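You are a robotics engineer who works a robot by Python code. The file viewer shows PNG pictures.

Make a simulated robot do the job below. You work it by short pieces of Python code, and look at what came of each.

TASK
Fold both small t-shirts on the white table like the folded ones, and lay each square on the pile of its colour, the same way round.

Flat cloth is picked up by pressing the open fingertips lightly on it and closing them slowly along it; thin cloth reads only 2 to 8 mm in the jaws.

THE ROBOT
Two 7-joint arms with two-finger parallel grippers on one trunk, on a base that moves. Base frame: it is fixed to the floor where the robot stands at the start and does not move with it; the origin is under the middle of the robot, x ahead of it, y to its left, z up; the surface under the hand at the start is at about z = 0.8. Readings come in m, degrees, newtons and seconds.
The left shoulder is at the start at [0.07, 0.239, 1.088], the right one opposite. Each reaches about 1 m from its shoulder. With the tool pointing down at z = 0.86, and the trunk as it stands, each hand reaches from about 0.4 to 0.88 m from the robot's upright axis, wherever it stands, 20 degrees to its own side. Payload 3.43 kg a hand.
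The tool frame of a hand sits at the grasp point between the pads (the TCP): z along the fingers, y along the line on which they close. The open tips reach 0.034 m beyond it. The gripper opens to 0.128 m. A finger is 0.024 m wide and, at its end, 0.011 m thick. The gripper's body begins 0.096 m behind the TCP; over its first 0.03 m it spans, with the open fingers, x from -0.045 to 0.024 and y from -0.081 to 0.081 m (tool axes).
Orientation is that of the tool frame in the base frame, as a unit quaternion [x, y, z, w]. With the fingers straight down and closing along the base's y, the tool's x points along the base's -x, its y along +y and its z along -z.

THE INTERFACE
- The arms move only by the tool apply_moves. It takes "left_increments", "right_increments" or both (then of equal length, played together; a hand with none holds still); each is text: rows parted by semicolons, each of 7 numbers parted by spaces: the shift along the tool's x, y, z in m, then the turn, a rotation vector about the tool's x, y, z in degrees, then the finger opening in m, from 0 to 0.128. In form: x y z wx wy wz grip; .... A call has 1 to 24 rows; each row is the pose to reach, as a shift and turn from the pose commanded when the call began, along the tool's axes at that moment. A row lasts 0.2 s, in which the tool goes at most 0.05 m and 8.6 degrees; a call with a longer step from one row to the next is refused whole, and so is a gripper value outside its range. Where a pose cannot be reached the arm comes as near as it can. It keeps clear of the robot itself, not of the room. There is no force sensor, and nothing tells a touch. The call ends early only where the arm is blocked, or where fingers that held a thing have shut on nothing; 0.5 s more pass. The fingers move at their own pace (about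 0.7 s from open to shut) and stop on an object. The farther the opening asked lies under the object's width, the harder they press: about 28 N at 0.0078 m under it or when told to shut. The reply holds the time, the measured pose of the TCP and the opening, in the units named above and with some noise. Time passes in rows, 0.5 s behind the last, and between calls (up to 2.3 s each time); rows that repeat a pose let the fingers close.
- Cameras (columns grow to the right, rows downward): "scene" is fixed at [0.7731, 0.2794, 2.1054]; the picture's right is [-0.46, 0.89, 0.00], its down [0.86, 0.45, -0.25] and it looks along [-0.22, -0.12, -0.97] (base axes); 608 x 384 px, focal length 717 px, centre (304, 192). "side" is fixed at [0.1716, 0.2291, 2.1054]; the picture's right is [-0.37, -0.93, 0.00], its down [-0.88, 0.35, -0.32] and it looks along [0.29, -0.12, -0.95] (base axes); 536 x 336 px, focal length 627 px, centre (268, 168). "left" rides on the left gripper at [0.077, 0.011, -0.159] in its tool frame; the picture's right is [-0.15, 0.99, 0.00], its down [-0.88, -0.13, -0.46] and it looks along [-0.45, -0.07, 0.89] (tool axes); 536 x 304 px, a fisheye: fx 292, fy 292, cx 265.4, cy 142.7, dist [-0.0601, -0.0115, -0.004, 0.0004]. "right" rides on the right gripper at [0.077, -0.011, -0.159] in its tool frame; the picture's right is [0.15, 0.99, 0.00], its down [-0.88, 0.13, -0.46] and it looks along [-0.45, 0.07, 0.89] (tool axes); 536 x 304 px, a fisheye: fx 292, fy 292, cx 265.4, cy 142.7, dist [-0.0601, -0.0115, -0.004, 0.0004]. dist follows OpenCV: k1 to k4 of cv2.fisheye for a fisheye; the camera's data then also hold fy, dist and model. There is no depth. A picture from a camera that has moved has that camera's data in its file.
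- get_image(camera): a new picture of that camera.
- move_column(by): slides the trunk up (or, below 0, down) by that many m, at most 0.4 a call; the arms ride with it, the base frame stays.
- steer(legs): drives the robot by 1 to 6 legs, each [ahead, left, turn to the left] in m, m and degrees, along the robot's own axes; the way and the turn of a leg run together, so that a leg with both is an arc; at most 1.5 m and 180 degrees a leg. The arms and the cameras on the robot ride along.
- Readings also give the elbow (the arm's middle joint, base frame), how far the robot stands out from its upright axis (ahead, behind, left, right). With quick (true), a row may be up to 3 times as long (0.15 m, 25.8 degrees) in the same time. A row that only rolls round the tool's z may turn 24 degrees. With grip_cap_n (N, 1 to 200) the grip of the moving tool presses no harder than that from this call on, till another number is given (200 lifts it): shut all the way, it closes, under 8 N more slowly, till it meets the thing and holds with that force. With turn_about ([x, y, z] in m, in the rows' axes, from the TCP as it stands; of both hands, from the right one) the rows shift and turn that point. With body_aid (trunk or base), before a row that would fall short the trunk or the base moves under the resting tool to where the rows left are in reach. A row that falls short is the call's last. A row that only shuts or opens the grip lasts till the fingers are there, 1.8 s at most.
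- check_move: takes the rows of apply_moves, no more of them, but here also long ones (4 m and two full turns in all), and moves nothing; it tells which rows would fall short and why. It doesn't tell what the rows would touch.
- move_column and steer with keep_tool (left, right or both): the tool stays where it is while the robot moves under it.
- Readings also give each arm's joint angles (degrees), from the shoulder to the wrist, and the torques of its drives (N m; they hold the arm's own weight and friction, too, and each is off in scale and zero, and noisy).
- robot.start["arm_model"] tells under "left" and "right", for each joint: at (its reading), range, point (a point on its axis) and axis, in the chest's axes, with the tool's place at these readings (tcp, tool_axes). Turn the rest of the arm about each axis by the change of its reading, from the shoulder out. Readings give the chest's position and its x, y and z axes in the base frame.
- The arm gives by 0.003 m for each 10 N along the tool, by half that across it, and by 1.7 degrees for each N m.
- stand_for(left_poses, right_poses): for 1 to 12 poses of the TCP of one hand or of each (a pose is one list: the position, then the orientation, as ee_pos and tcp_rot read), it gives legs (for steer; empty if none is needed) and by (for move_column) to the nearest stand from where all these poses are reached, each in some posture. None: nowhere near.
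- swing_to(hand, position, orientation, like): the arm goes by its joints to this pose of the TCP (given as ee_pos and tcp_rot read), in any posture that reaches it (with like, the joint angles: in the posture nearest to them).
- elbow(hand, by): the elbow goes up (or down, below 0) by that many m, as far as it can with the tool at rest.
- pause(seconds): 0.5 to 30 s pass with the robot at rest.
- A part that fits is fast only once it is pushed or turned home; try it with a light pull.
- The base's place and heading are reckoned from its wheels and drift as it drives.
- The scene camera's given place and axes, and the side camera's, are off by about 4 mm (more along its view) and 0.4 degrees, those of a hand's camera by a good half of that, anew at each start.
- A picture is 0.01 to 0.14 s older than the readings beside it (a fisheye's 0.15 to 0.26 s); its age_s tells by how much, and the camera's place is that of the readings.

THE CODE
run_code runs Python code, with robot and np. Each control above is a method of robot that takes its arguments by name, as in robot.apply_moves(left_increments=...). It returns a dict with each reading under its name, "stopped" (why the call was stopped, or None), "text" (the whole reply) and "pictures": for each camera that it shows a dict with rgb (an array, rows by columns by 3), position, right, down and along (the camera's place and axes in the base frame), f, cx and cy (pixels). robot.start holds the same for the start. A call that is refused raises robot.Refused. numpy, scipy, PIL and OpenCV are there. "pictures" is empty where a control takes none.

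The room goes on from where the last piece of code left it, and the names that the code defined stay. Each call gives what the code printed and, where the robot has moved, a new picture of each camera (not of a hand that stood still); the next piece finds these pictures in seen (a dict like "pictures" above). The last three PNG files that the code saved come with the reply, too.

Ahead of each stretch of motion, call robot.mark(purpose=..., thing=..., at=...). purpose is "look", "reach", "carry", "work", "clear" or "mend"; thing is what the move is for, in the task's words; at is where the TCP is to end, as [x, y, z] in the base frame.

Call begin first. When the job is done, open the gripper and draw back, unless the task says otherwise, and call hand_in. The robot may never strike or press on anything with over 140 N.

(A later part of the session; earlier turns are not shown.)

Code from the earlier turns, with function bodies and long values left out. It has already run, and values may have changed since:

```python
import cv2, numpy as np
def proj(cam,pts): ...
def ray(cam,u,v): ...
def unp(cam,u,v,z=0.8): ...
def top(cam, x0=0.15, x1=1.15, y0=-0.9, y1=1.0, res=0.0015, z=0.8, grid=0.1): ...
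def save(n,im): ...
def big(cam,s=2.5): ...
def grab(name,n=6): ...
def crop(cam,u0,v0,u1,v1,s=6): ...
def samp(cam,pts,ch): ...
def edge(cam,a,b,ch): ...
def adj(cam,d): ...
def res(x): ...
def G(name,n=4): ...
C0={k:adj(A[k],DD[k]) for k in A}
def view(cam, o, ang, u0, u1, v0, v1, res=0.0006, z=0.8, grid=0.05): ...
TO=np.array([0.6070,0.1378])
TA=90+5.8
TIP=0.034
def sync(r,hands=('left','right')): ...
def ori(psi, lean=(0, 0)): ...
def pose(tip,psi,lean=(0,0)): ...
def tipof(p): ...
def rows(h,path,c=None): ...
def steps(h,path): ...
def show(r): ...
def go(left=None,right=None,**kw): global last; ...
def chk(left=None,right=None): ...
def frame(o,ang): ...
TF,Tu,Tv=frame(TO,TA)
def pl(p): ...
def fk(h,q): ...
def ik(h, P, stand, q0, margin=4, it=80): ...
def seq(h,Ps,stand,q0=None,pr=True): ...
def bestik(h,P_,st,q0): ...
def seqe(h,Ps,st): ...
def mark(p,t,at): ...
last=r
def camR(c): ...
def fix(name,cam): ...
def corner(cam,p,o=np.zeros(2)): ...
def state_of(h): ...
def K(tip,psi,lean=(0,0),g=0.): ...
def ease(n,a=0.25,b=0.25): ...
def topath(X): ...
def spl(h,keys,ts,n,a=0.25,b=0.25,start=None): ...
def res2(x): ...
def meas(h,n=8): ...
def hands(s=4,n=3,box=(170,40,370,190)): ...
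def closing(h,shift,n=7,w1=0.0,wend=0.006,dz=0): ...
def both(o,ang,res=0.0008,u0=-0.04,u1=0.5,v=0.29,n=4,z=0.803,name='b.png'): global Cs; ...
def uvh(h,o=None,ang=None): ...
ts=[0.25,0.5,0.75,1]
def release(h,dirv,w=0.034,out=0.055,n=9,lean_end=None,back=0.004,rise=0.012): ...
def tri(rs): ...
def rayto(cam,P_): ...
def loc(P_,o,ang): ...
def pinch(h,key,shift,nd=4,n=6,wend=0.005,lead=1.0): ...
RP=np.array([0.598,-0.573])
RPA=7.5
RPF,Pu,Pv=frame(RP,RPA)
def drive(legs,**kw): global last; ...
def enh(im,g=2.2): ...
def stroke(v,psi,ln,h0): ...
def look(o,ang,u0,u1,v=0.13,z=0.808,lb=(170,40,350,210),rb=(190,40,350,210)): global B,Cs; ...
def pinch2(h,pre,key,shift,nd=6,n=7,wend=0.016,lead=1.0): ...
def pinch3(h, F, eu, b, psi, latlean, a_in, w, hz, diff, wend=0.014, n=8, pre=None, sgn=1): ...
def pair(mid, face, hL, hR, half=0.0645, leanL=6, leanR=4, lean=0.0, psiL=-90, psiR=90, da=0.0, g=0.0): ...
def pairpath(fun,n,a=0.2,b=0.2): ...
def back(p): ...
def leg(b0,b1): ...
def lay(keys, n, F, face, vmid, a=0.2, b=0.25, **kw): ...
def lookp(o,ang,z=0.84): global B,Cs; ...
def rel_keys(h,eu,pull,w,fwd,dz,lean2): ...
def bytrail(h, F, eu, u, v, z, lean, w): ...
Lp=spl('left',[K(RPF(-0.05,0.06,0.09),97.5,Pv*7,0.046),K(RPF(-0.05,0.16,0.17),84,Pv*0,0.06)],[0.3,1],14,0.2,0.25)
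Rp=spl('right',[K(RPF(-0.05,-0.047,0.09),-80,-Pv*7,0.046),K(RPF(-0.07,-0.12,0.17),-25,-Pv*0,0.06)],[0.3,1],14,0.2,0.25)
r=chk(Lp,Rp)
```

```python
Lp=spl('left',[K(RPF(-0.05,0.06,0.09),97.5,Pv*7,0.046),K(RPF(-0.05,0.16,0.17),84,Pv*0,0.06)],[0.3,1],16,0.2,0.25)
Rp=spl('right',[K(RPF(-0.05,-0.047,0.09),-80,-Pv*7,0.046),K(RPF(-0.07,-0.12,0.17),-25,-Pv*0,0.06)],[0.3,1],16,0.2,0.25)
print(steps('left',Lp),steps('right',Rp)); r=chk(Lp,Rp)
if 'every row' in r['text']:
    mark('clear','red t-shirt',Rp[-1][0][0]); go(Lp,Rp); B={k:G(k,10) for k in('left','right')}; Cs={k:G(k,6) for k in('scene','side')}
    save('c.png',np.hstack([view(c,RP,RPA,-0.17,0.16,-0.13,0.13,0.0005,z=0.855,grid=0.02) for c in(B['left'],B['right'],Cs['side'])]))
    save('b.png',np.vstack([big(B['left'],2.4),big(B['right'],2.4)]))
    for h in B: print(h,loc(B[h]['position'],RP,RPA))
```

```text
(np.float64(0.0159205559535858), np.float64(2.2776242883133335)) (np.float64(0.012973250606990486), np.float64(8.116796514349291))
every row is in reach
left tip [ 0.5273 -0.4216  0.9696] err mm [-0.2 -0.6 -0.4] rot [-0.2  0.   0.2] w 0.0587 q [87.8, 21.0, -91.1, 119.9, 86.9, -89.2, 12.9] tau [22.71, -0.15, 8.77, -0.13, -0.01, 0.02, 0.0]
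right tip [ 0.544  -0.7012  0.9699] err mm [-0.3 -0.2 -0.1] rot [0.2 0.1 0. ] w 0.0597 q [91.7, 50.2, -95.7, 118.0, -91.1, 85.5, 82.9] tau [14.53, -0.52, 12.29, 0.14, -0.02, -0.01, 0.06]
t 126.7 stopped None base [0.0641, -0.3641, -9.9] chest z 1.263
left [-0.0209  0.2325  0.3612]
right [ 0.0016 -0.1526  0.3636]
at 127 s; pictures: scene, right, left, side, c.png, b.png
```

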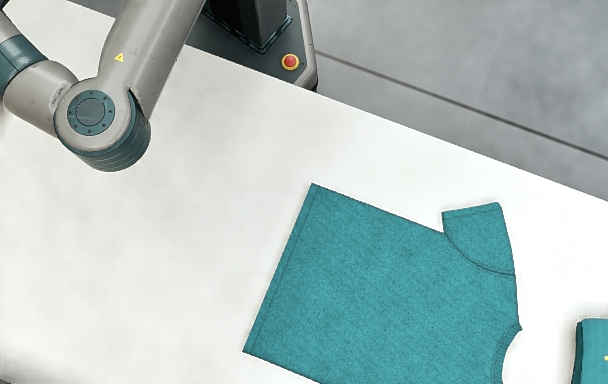

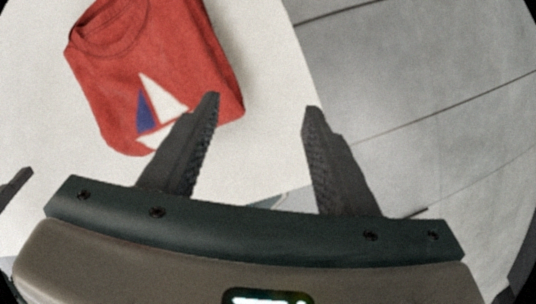

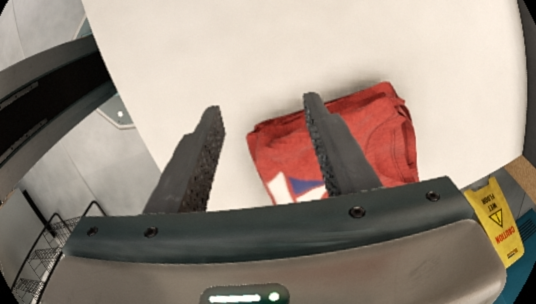

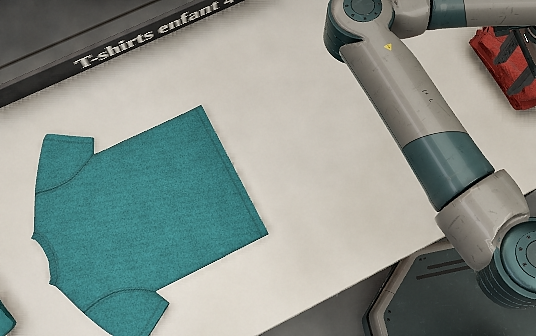

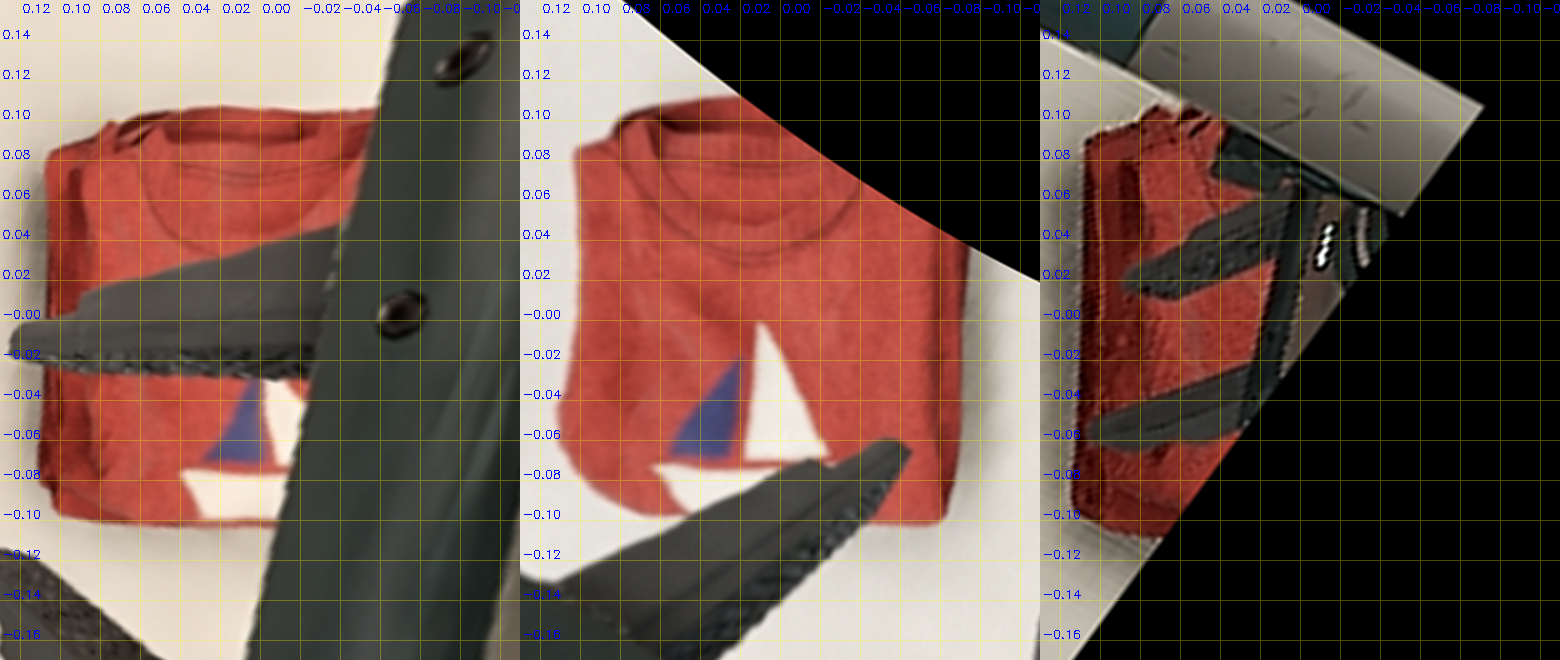

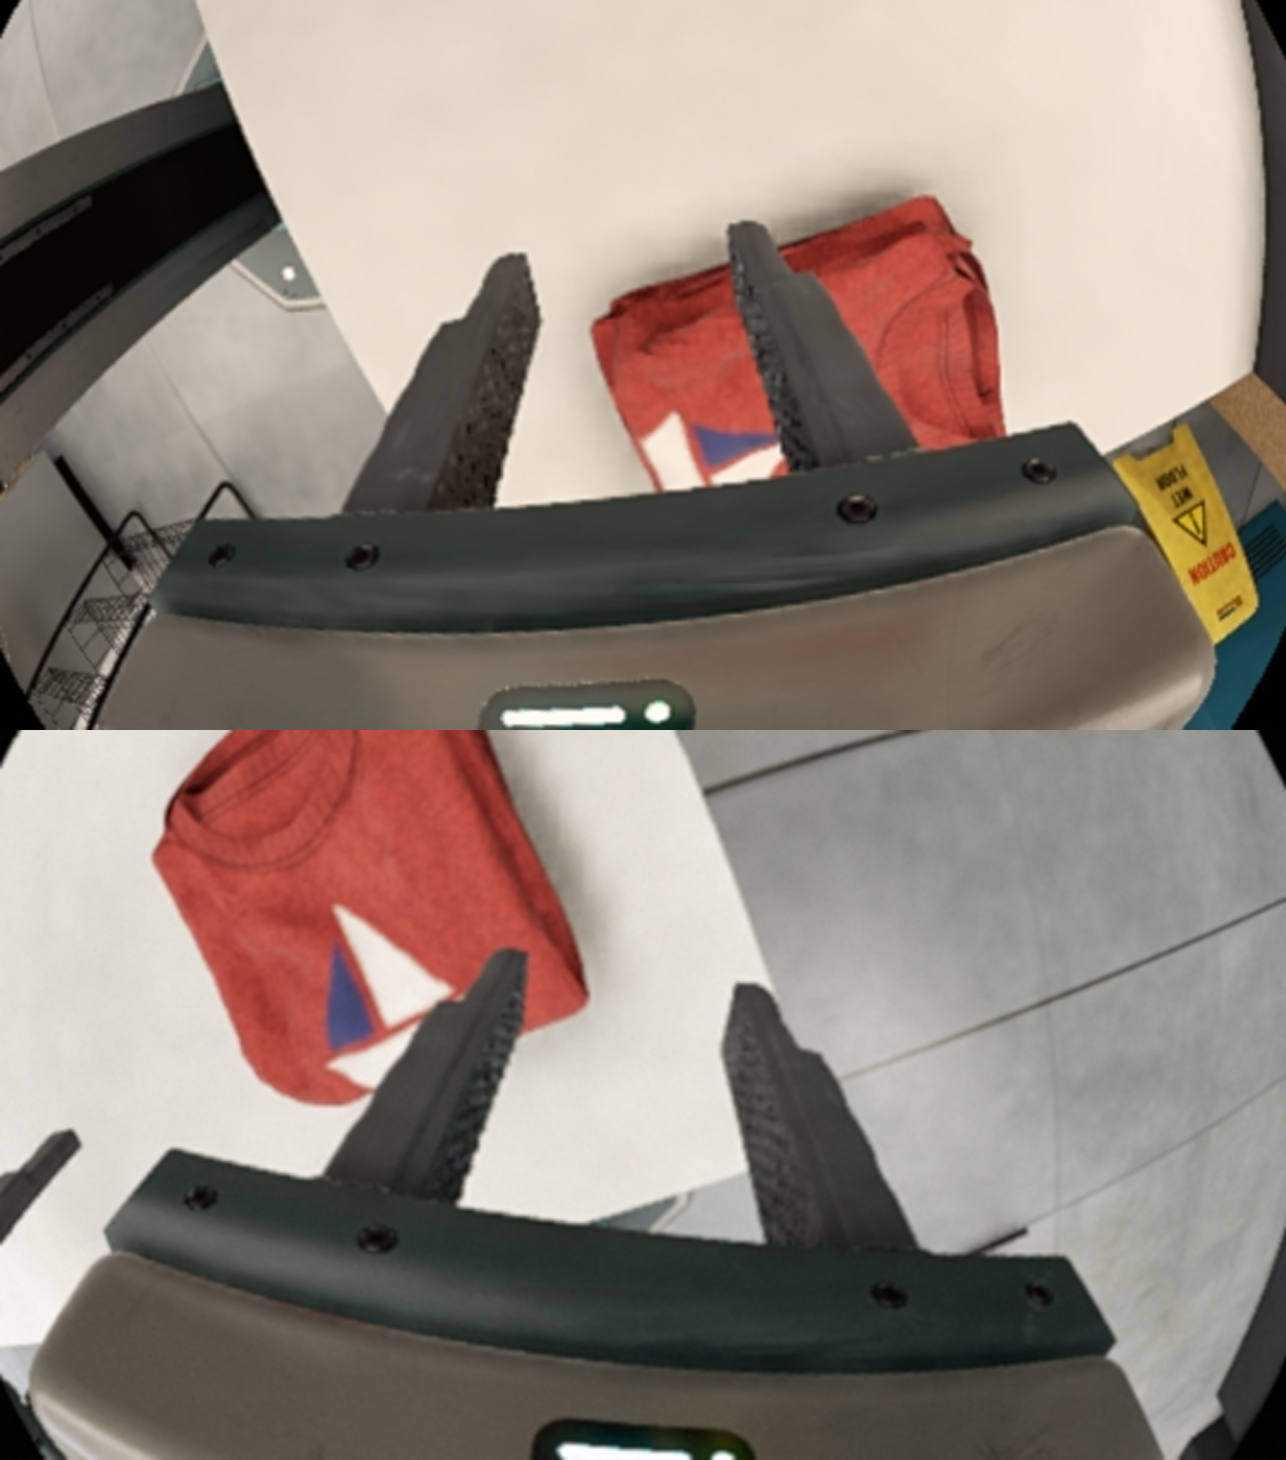

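```python
Rp=spl('right',[K(RPF(0.0,-0.015,0.115),0,(0,0),0.10),K(RPF(0.028,0.008,0.075),7.5,(0,0),0.108),K(RPF(0.03,0.008,0.0525),7.5,(0,0),0.108)],[0.55,0.8,1],13,0.2,0.3)
R2=spl('right',[K(RPF(0.048,0.008,0.052),7.5,(0,0),0.108)],[1],5,0.3,0.3,start=K(RPF(0.03,0.008,0.0525),7.5,(0,0),0.108))
print(steps('right',Rp+R2)); r=chk(None,Rp+R2)
if 'every row' in r['text']:
    B0=G('left',6)
    mark('mend','red t-shirt',R2[-1][0][0]); go(None,Rp+R2); B={k:G(k,8) for k in('left','right')}; Cs={k:G(k,6) for k in('scene','side')}
    save('c.png',np.hstack([view(c,RP,RPA,-0.17,0.16,-0.13,0.13,0.0005,z=0.855,grid=0.02) for c in(B0,B['left'],B['right'])]))
    save('b.png',np.hstack([enh(crop(c,235,65,430,215,4),1.3) for c in(B0,B['left'])]))
```

```text
(np.float64(0.02535497729313476), np.float64(4.66450433835241))
every row is in reach
left tip [ 0.527  -0.4204  0.9699] err mm [-0.5  0.6 -0.1] rot [-0.2 -0.1  0.1] w 0.0587 q [87.9, 21.0, -91.0, 120.0, 87.1, -89.3, 13.0] tau [22.04, -0.56, 9.12, 0.33, -0.06, 0.04, -0.08]
right tip [ 0.6431 -0.5582  0.8523] err mm [-1.3  0.5  0.3] rot [ 0.1  0.1 -0.2] w 0.1076 q [82.5, 25.2, -100.3, 95.4, -98.3, 77.2, 54.6] tau [17.55, -0.17, 11.22, 0.64, -0.5, -0.21, 0.03]
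t 130.6 stopped None base [0.0641, -0.3641, -9.9] chest z 1.2618
at 131 s; pictures: scene, right, side, c.png, b.png
```

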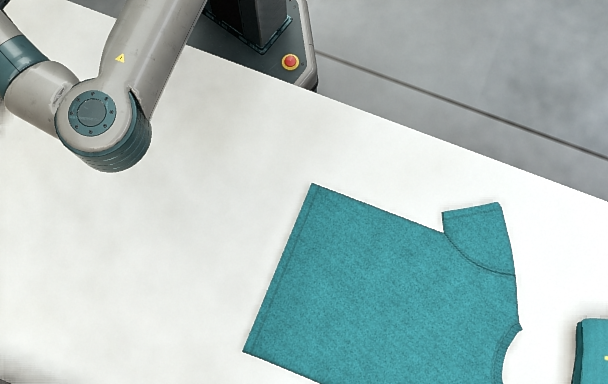

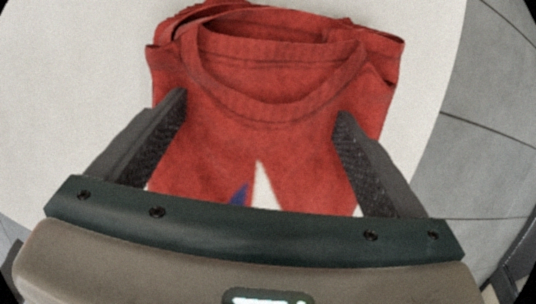

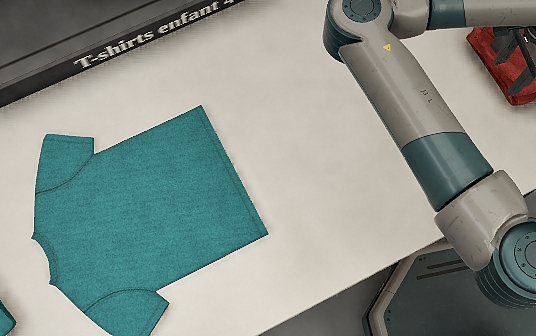

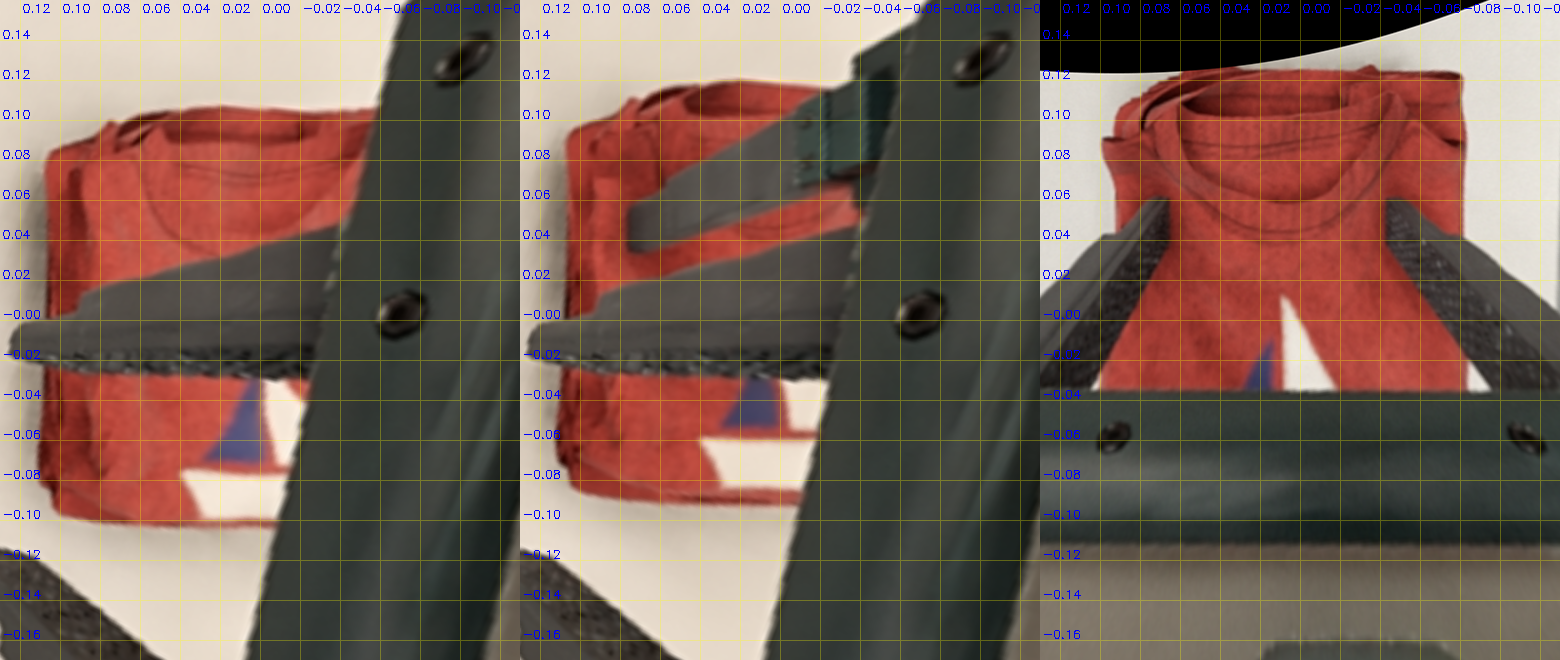

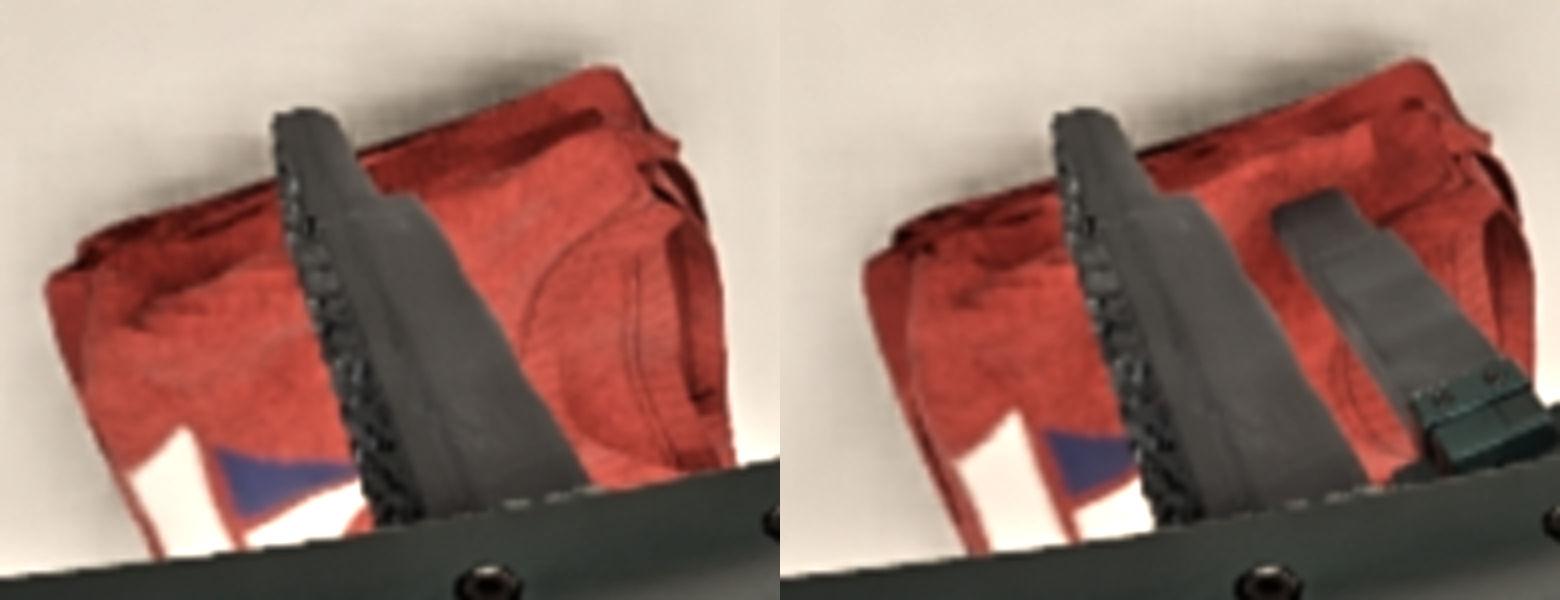

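```python
Rp=spl('right',[K(RPF(0.046,0.006,0.095),9,(0,0),0.108),K(RPF(-0.03,-0.11,0.17),55,(0,0),0.06)],[0.3,1],14,0.2,0.25)
print(steps('right',Rp)); r=chk(None,Rp)
if 'every row' in r['text'] and steps('right',Rp)[1]<8.5:
    mark('clear','red t-shirt',Rp[-1][0][0]); go(None,Rp); B={k:G(k,8) for k in('left','right')}; Cs={k:G(k,6) for k in('scene','side')}
    save('c.png',np.hstack([view(c,RP,RPA,-0.15,0.18,-0.13,0.13,0.0005,z=0.855,grid=0.02) for c in(B['left'],B['right'],Cs['side'])]))
    for h in B: print(h,loc(B[h]['position'],RP,RPA))
```

```text
(np.float64(0.024778951088459546), np.float64(7.640390862773802))
every row is in reach
left tip [ 0.5271 -0.4211  0.9699] err mm [-0.4 -0.1 -0.1] rot [-0.2  0.   0.2] w 0.0587 q [87.9, 21.0, -91.0, 120.0, 87.0, -89.2, 13.0] tau [22.43, -0.36, 8.96, 0.51, -0.09, -0.02, -0.05]
right tip [ 0.5822 -0.6862  0.9696] err mm [-0.3 -0.3 -0.4] rot [0.2 0.2 0.2] w 0.0592 q [92.7, 45.2, -97.0, 111.2, -90.1, 84.5, 0.9] tau [15.74, -0.05, 12.5, 0.84, 0.07, 0.01, 0.04]
t 136.0 stopped None base [0.0641, -0.3641, -9.9] chest z 1.2624
left [-0.021   0.2332  0.3615]
right [ 0.014  -0.0467  0.3636]
at 136 s; pictures: scene, right, side, c.png
```

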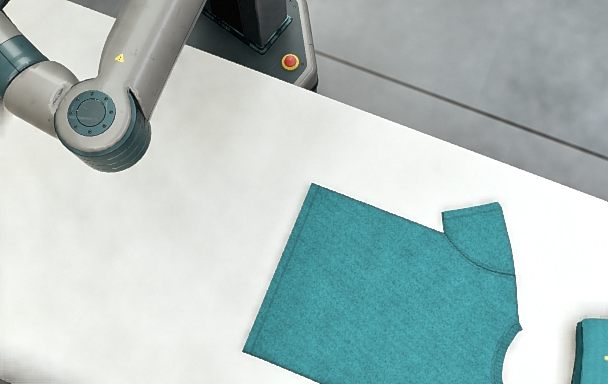

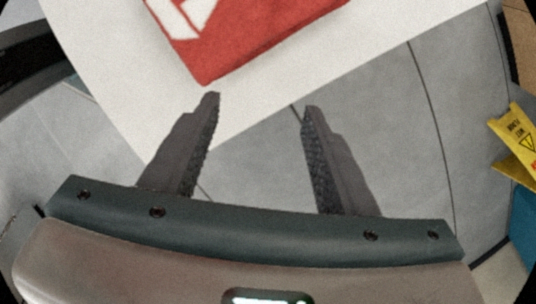

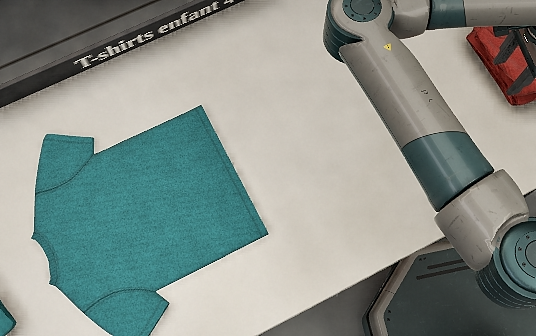

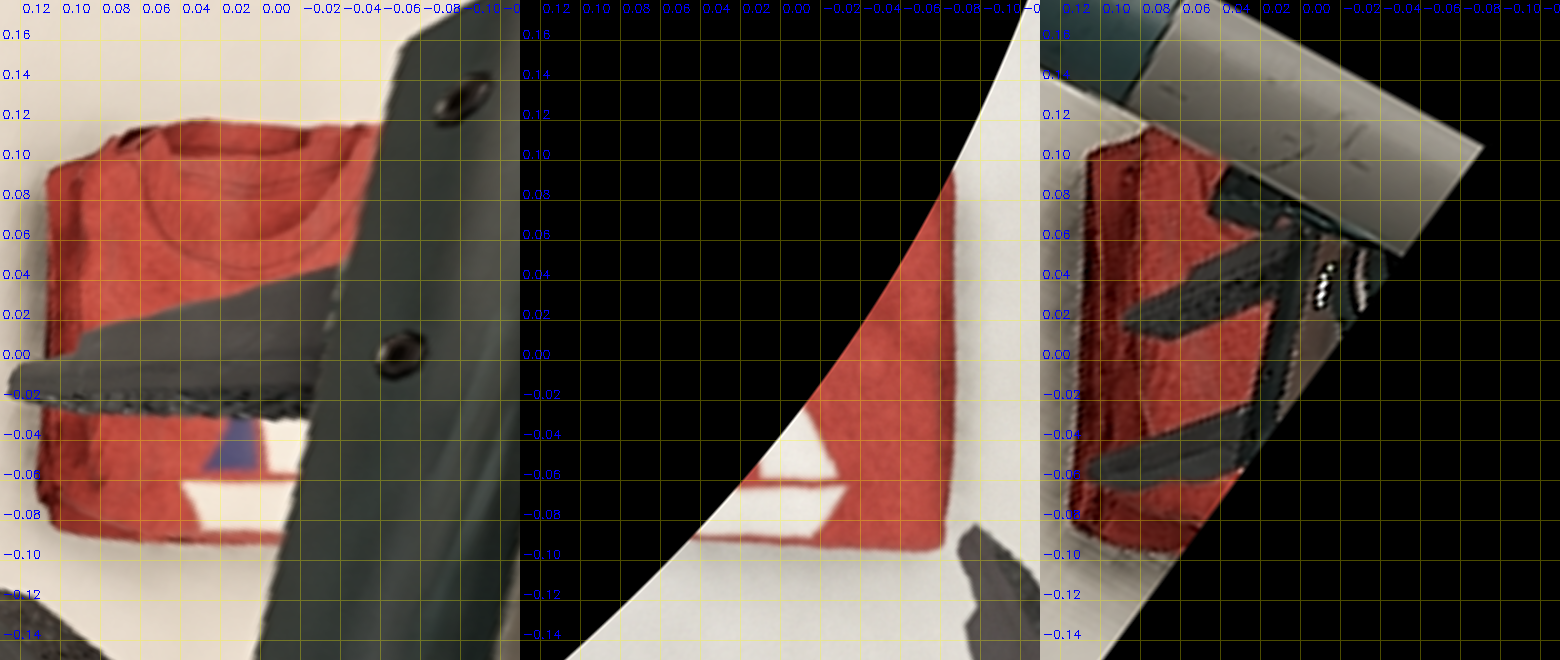

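```python
b0=np.array(last['robot x, y, heading']); b1=np.array([0.026,0.244,5.8]); L_=leg(b0,b1); k=np.radians(L_[2]/2)/np.sin(np.radians(L_[2]/2)); L_=[L_[0]*k,L_[1]*k,L_[2]]; print(L_)
mark('reach','teal t-shirt',TF(0.33,0.23,TIP)); r=drive([L_])
B={k:G(k,6) for k in('left','right')}; Cs={k:G(k,6) for k in('scene','side')}
save('a.png',np.hstack([view(B[k],TO,TA,-0.1,0.5,-0.3,0.3,0.0008,z=0.802) for k in B]))
save('c.png',np.hstack([view(Cs['side'],RP,RPA,-0.15,0.18,-0.13,0.13,0.0004,z=0.85,grid=0.02),view(C0['side'],RP,RPA,-0.15,0.18,-0.13,0.13,0.0004,z=0.85,grid=0.02)]))
```

```text
[np.float64(-0.060015922075626366), np.float64(0.6082490629535935), 15.7]
left tip [0.4917 0.3075 0.9699] err mm [0. 0. 0.] rot [0. 0. 0.] w 0.0587 q [87.9, 21.0, -91.0, 120.0, 87.0, -89.2, 13.0] tau [22.48, 0.16, 9.51, 0.23, -0.13, 0.07, -0.14]
right tip [0.6134 0.066  0.9699] err mm [0. 0. 0.] rot [0. 0. 0.] w 0.0592 q [92.7, 45.1, -97.0, 111.2, -90.1, 84.5, 1.0] tau [15.89, -0.57, 12.24, 0.17, -0.04, -0.02, 0.03]
t 140.0 stopped None base [0.0267, 0.2403, 5.0] chest z 1.2624
at 140 s; pictures: scene, right, left, side, a.png, c.png
```

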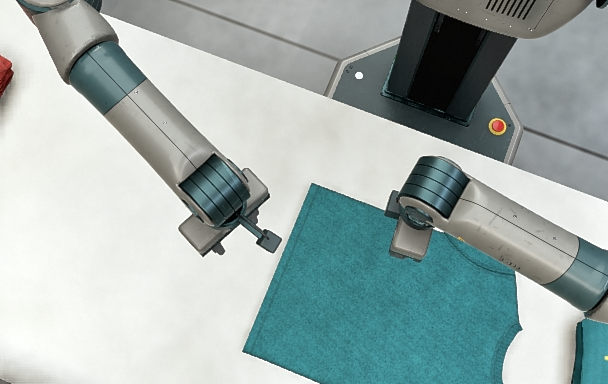

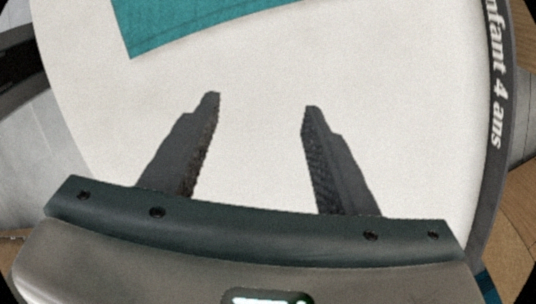

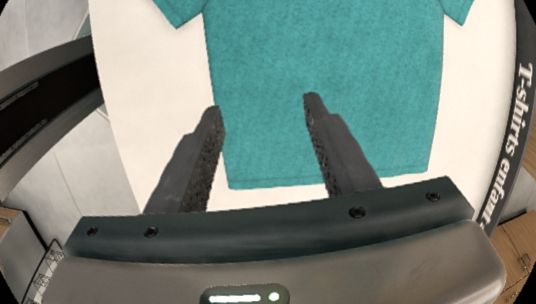

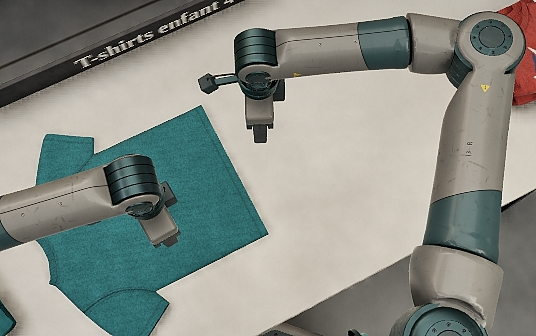

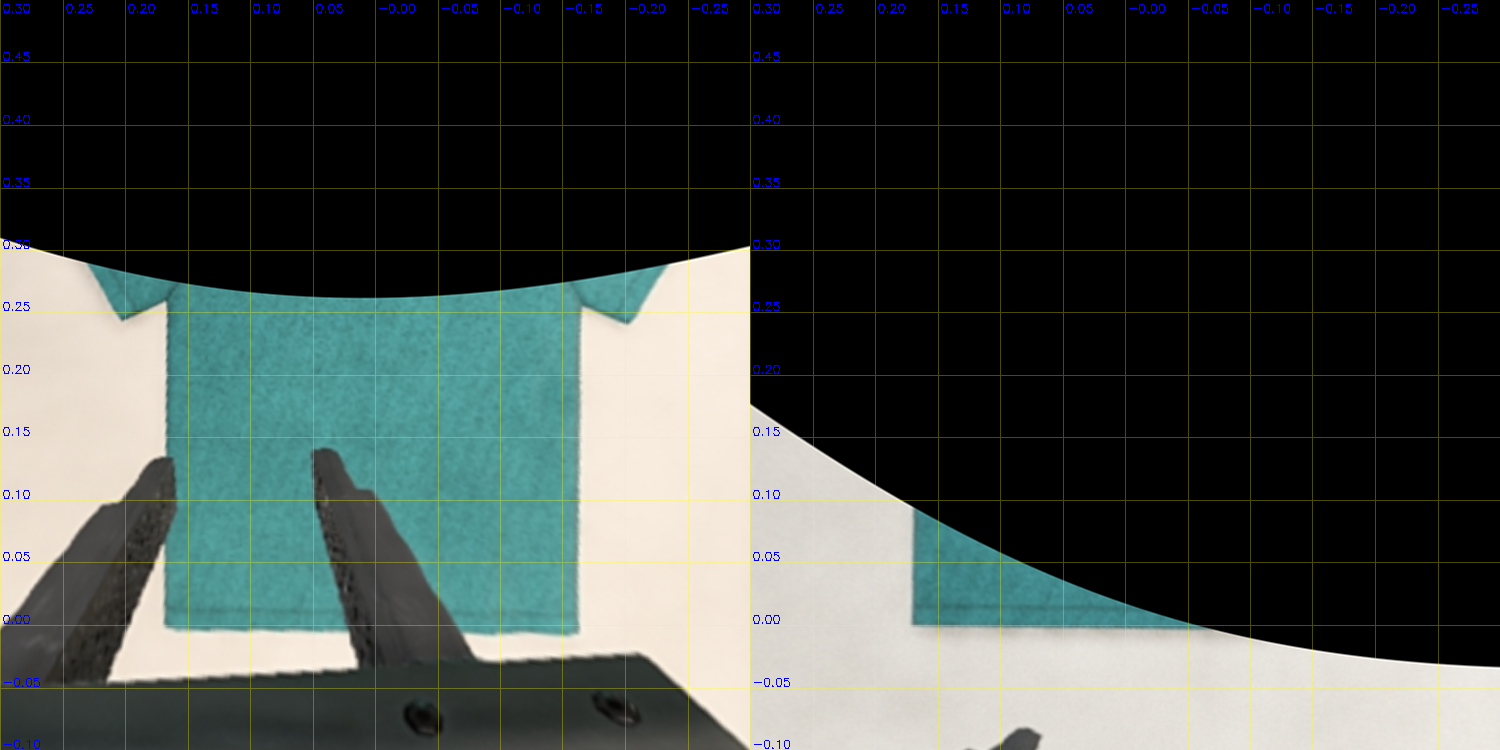

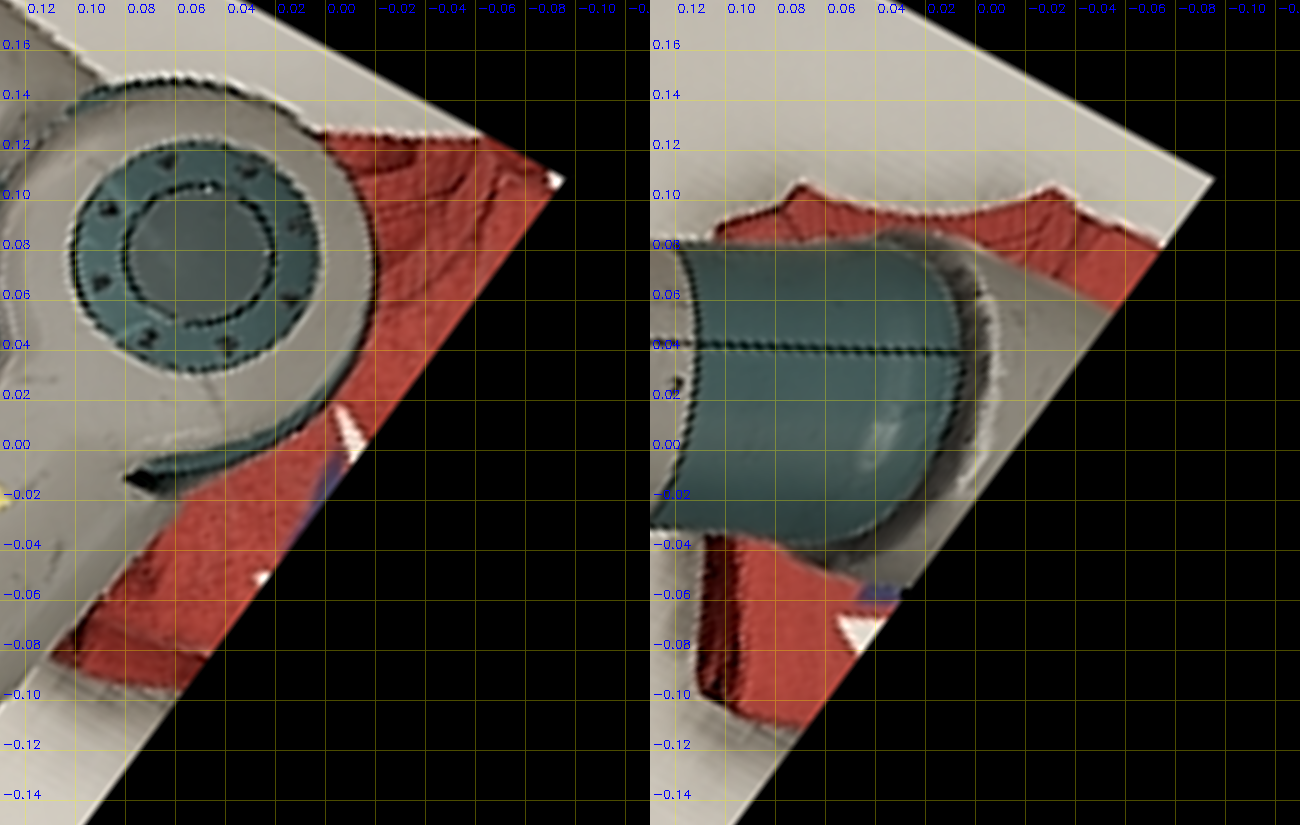

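```python
TO1=TO-0.003*Tu+0.003*Tv; TA1=95.2; TF1,Tu1,Tv1=frame(TO1,TA1); PS=95.2; W0=0.034
Lp=spl('left',[K(TF1(0.31,0.215,0.075),PS,g=W0),K(TF1(0.329,0.228,0.02),PS,g=W0)],[0.7,1],12)
Rp=spl('right',[K(TF1(0.01,0.125,0.075),PS-4,g=W0),K(TF1(0.021,0.146,0.02),PS,g=W0)],[0.7,1],12)
eL=topath([K(TF1(0.329,0.229,0.0),PS),K(TF1(0.329,0.1,0.095),PS,-Tv1*13),K(TF1(0.329,-0.02,0.02),PS,-Tv1*30),K(TF1(0.329,-0.09,0.015),PS),K(TF1(0.329,-0.232,0.0),PS),K(TF1(0.329,0.02,0.02),PS,Tv1*30),K(TF1(0.329,0.1,0.02),PS)])
eR=topath([K(TF1(0.021,0.146,0.0),PS),K(TF1(0.021,0.09,0.045),PS,-Tv1*14),K(TF1(0.021,0.05,0.017),PS,-Tv1*36),K(TF1(0.021,0.0,0.025),PS,-Tv1*28),K(TF1(0.021,-0.146,0.0),PS),K(TF1(0.021,-0.05,0.017),PS,Tv1*36),K(TF1(0.021,0.01,0.03),PS,Tv1*20)])
print(steps('left',Lp),steps('right',Rp)); r=chk(Lp+eL,Rp+eR)
if 'every row' in r['text']:
    go(Lp,Rp); B=hands(3,4,(100,0,370,200))
    save('c.png',np.hstack([view(B['left'],TO1,TA1,0.24,0.42,0.1,0.3,0.0003,z=0.802,grid=0.02),view(B['right'],TO1,TA1,-0.06,0.12,0.05,0.25,0.0003,z=0.802,grid=0.02)]))
```

```text
(np.float64(0.03362968910058652), np.float64(0.8060819963938268)) (np.float64(0.02900967012154591), np.float64(3.6312938560325394))
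every row is in reach
left tip [0.3481 0.4402 0.8192] err mm [ 0.5 -1.3 -0.8] rot [ 0.  -0.3  0.1] w 0.0338 q [69.7, 41.3, -105.8, 142.5, 57.0, -85.4, 15.0] tau [15.44, 2.0, 5.61, 2.89, -0.08, -0.02, -0.04]
right tip [0.4573 0.1416 0.8202] err mm [ 0.4 -0.5  0.2] rot [-0.1  0.2 -0. ] w 0.0333 q [76.8, 36.2, -106.3, 128.9, -113.8, 78.6, 6.6] tau [14.64, 1.31, 9.89, 4.05, -0.01, -0.05, 0.03]
t 143.5 stopped None base [0.0267, 0.2403, 5.0] chest z 1.2631
at 143 s; pictures: scene, right, left, side, a.png, c.png
```

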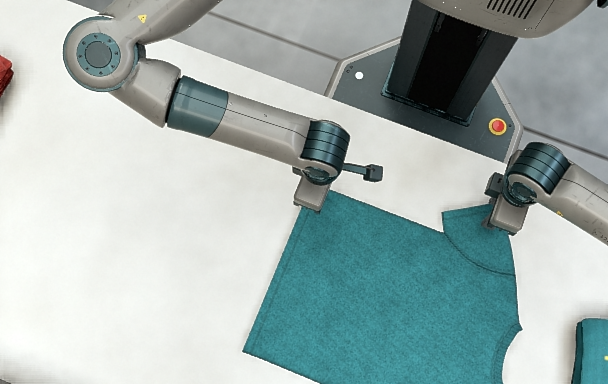

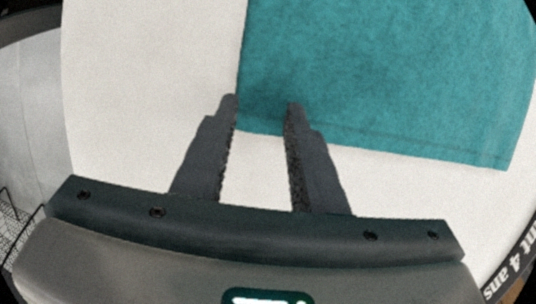

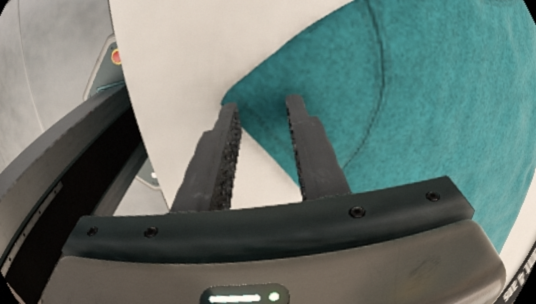

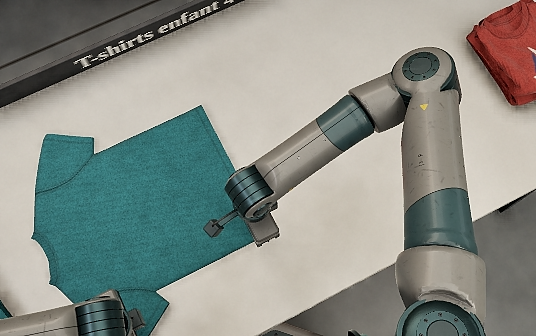

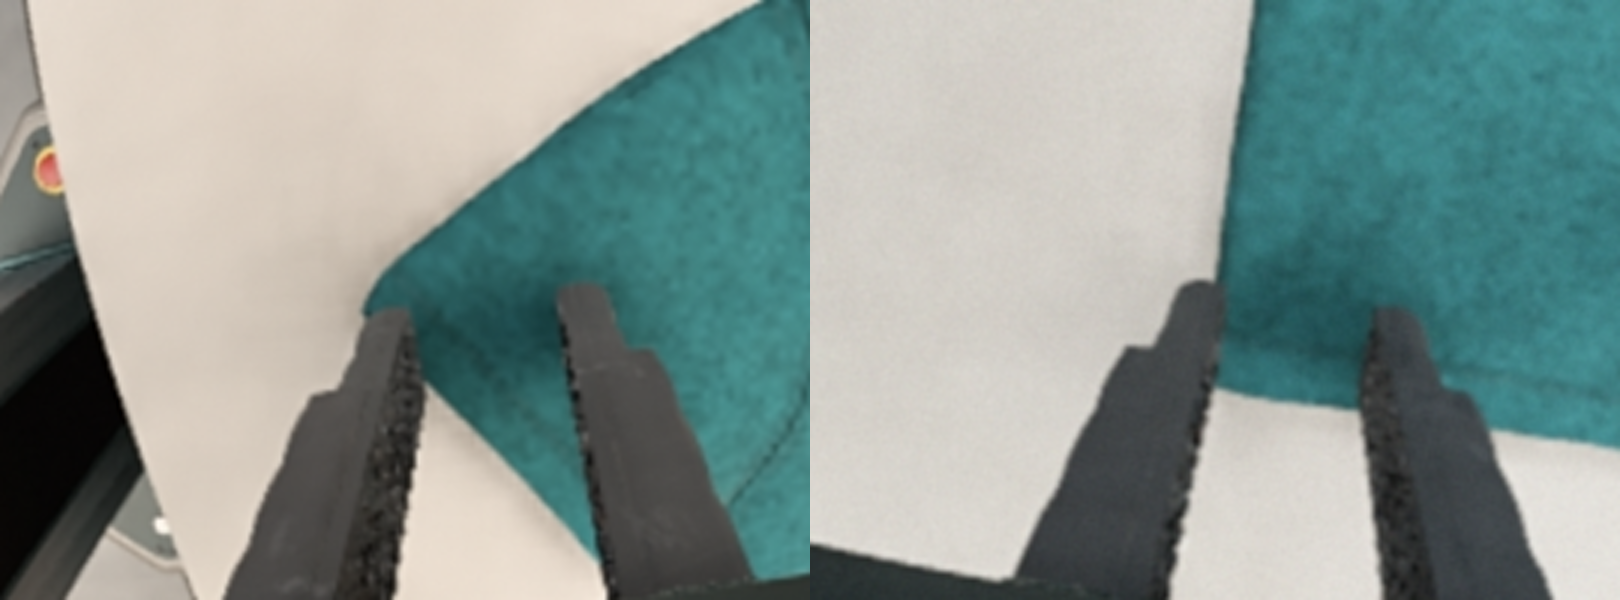

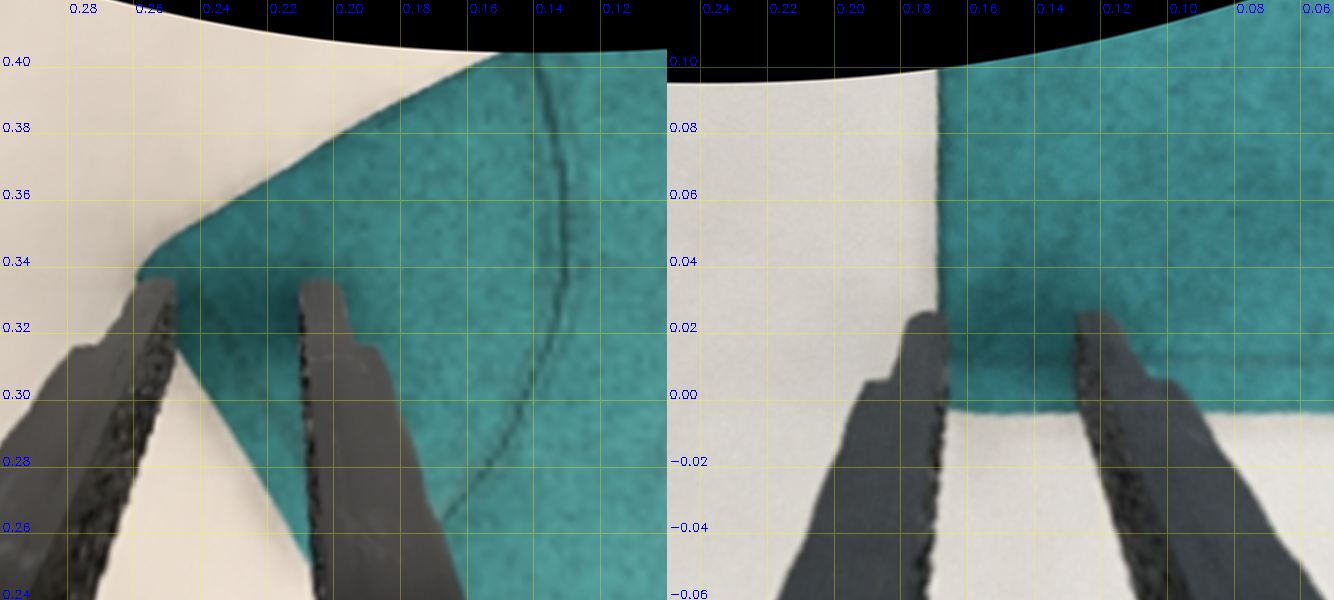

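```python
Lp=pinch('left',K(TF1(0.328,0.229,0.0008),PS,g=W0),-Tv1); Rp=pinch('right',K(TF1(0.019,0.146,0.0),PS,g=W0),-Tv1)
mark('reach','teal t-shirt',Lp[-1][0][0]); r=go(Lp,Rp); B=hands(); both(TO1,TA1)
for cn,l in(('scene',['Thf']),('side',['Thf','Taf','Tlf'])):
    for p in l:
        d=corner(Cs[cn],p,np.array([-0.003,0]))-corner(C0[cn],p); print(cn,p,round(d@Tu,4),round(d@Tv,4))
```

```text
left tip [0.3613 0.4405 0.8024] err mm [ 0.2 -1.2  1.6] rot [ 0.  -0.2 -0.3] w 0.0029 q [69.5, 41.1, -106.9, 138.9, 56.3, -83.0, 12.3] tau [14.74, 2.3, 5.13, 3.11, -0.33, -0.11, -0.03]
right tip [0.471  0.1403 0.8024] err mm [-0.6 -1.2  2.4] rot [0.  0.  0.1] w 0.0056 q [76.0, 36.1, -107.4, 125.5, -114.8, 76.5, 4.0] tau [13.72, 1.43, 8.73, 2.81, -0.34, 0.0, 0.01]
t 150.9 stopped None base [0.0267, 0.2403, 5.0] chest z 1.2625
scene Thf 0.0004 0.0039
side Thf -0.0 0.0044
side Taf -0.0006 0.0044
side Tlf -0.0009 0.0039
at 151 s; pictures: scene, right, left, side, a.png, b.png
```

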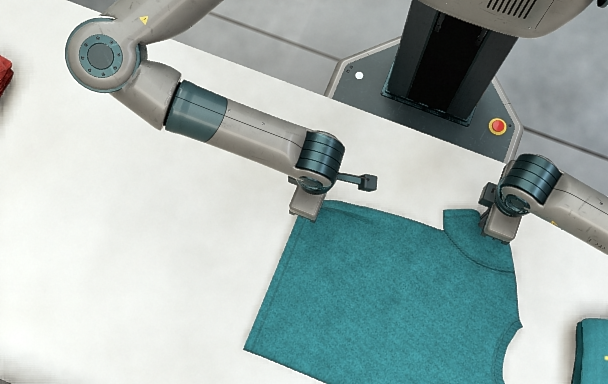

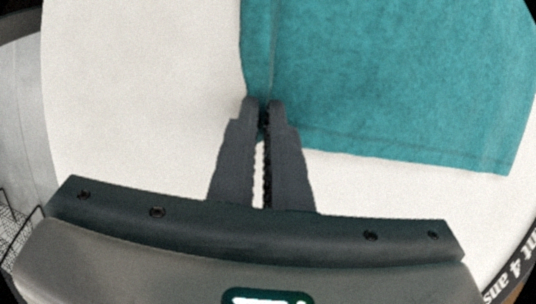

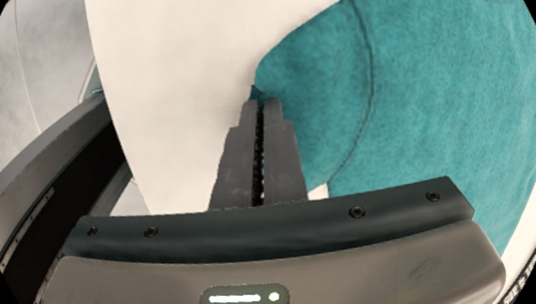

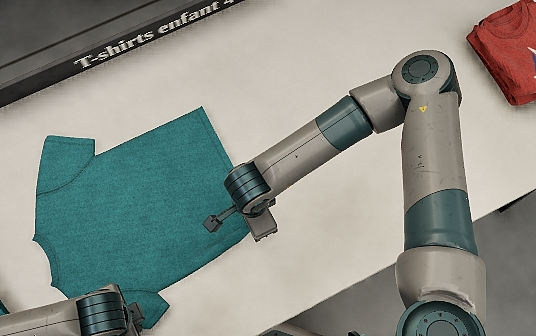

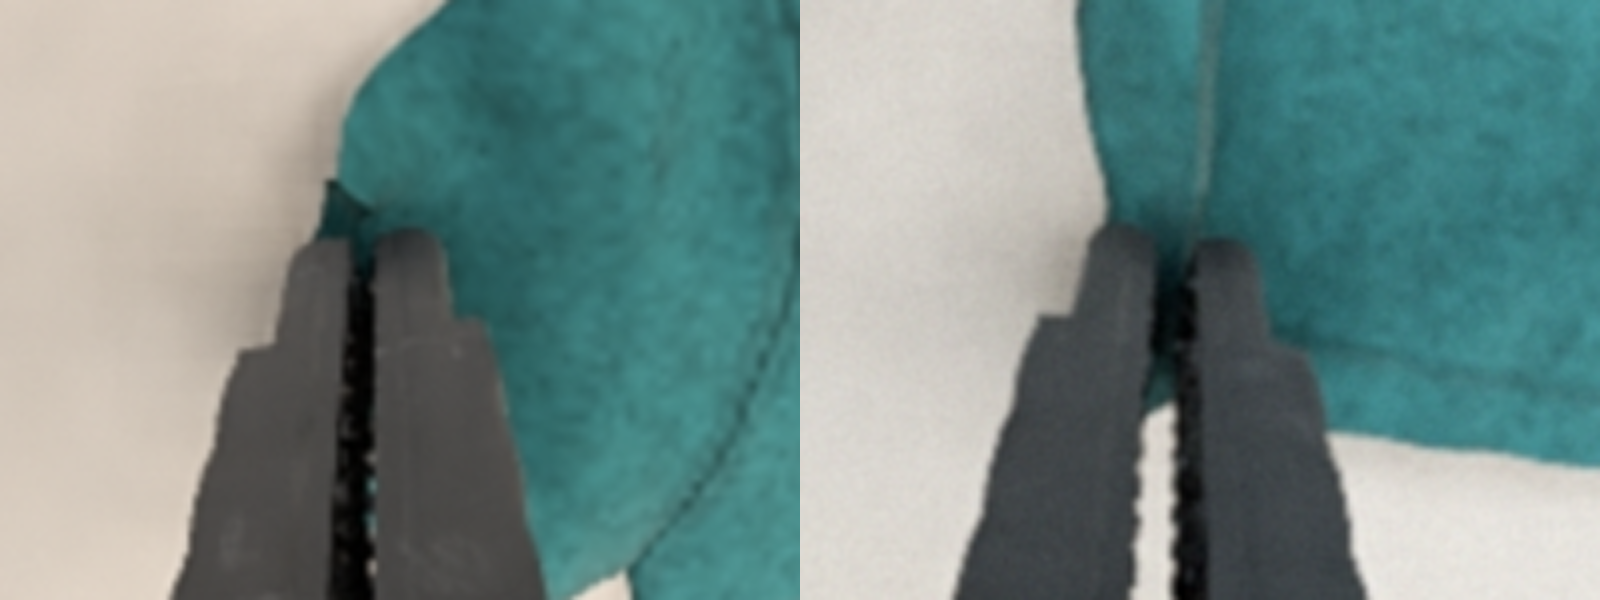

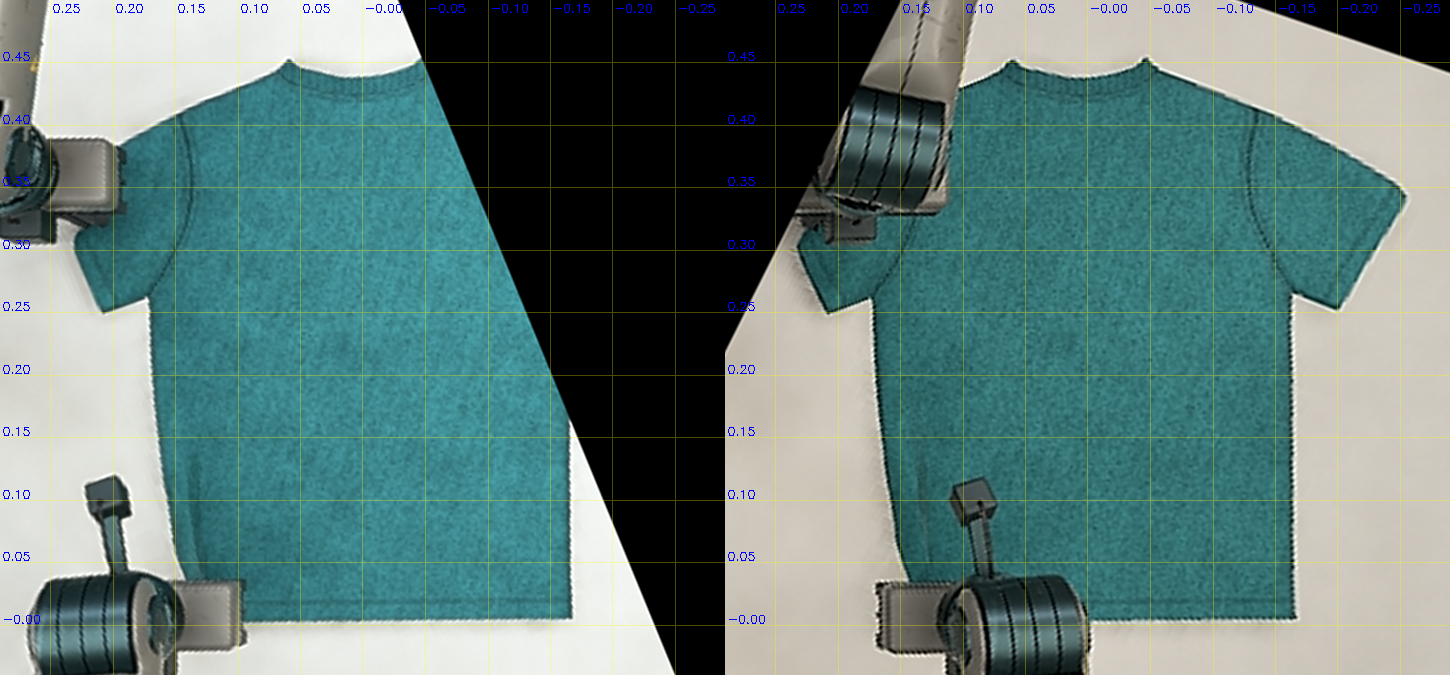

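```python
print(uvh('left',TO1,TA1),uvh('right',TO1,TA1))
uS,uH=0.328,0.019
Sk=[K(TF1(uS,0.175,0.06),PS,-Tv1*3),K(TF1(uS,0.099,0.097),PS,-Tv1*13),K(TF1(uS,0.023,0.066),PS,-Tv1*24),K(TF1(uS,-0.020,0.019),PS,-Tv1*30)]
Hk=[K(TF1(uH,0.118,0.026),PS,-Tv1*3),K(TF1(uH,0.092,0.044),PS,-Tv1*14),K(TF1(uH,0.065,0.034),PS,-Tv1*27),K(TF1(uH,0.052,0.017),PS,-Tv1*36)]
Lp=spl('left',Sk,ts,15); Rp=spl('right',Hk,ts,15)
r=chk(Lp,Rp)
if 'every row' in r['text']:
    mark('work','teal t-shirt',Lp[-1][0][0]); go(Lp,Rp); B=hands(3,3,(130,10,400,200)); both(TO1,TA1)
```

```text
[0.328  0.2145 0.0008] [0.019  0.1315 0.    ]
every row is in reach
left tip [0.5952 0.4622 0.8187] err mm [ 0.5 -0.7 -0.1] rot [-0.2 -0.4 -0.1] w 0.0027 q [76.2, 22.8, -98.1, 66.6, 104.0, -93.8, -46.9] tau [26.2, 0.27, 7.62, 0.27, 0.4, -0.47, -0.1]
right tip [0.5511 0.1475 0.8176] err mm [ 0.2 -1.2  0.7] rot [-0.  -0.2  0. ] w 0.0037 q [75.7, 24.0, -101.3, 77.0, -70.7, 92.2, -38.6] tau [18.77, 0.23, 10.86, 1.79, 0.49, 0.21, 0.03]
t 154.4 stopped None base [0.0267, 0.2403, 5.0] chest z 1.2623
at 154 s; pictures: scene, right, left, side, a.png, b.png
```

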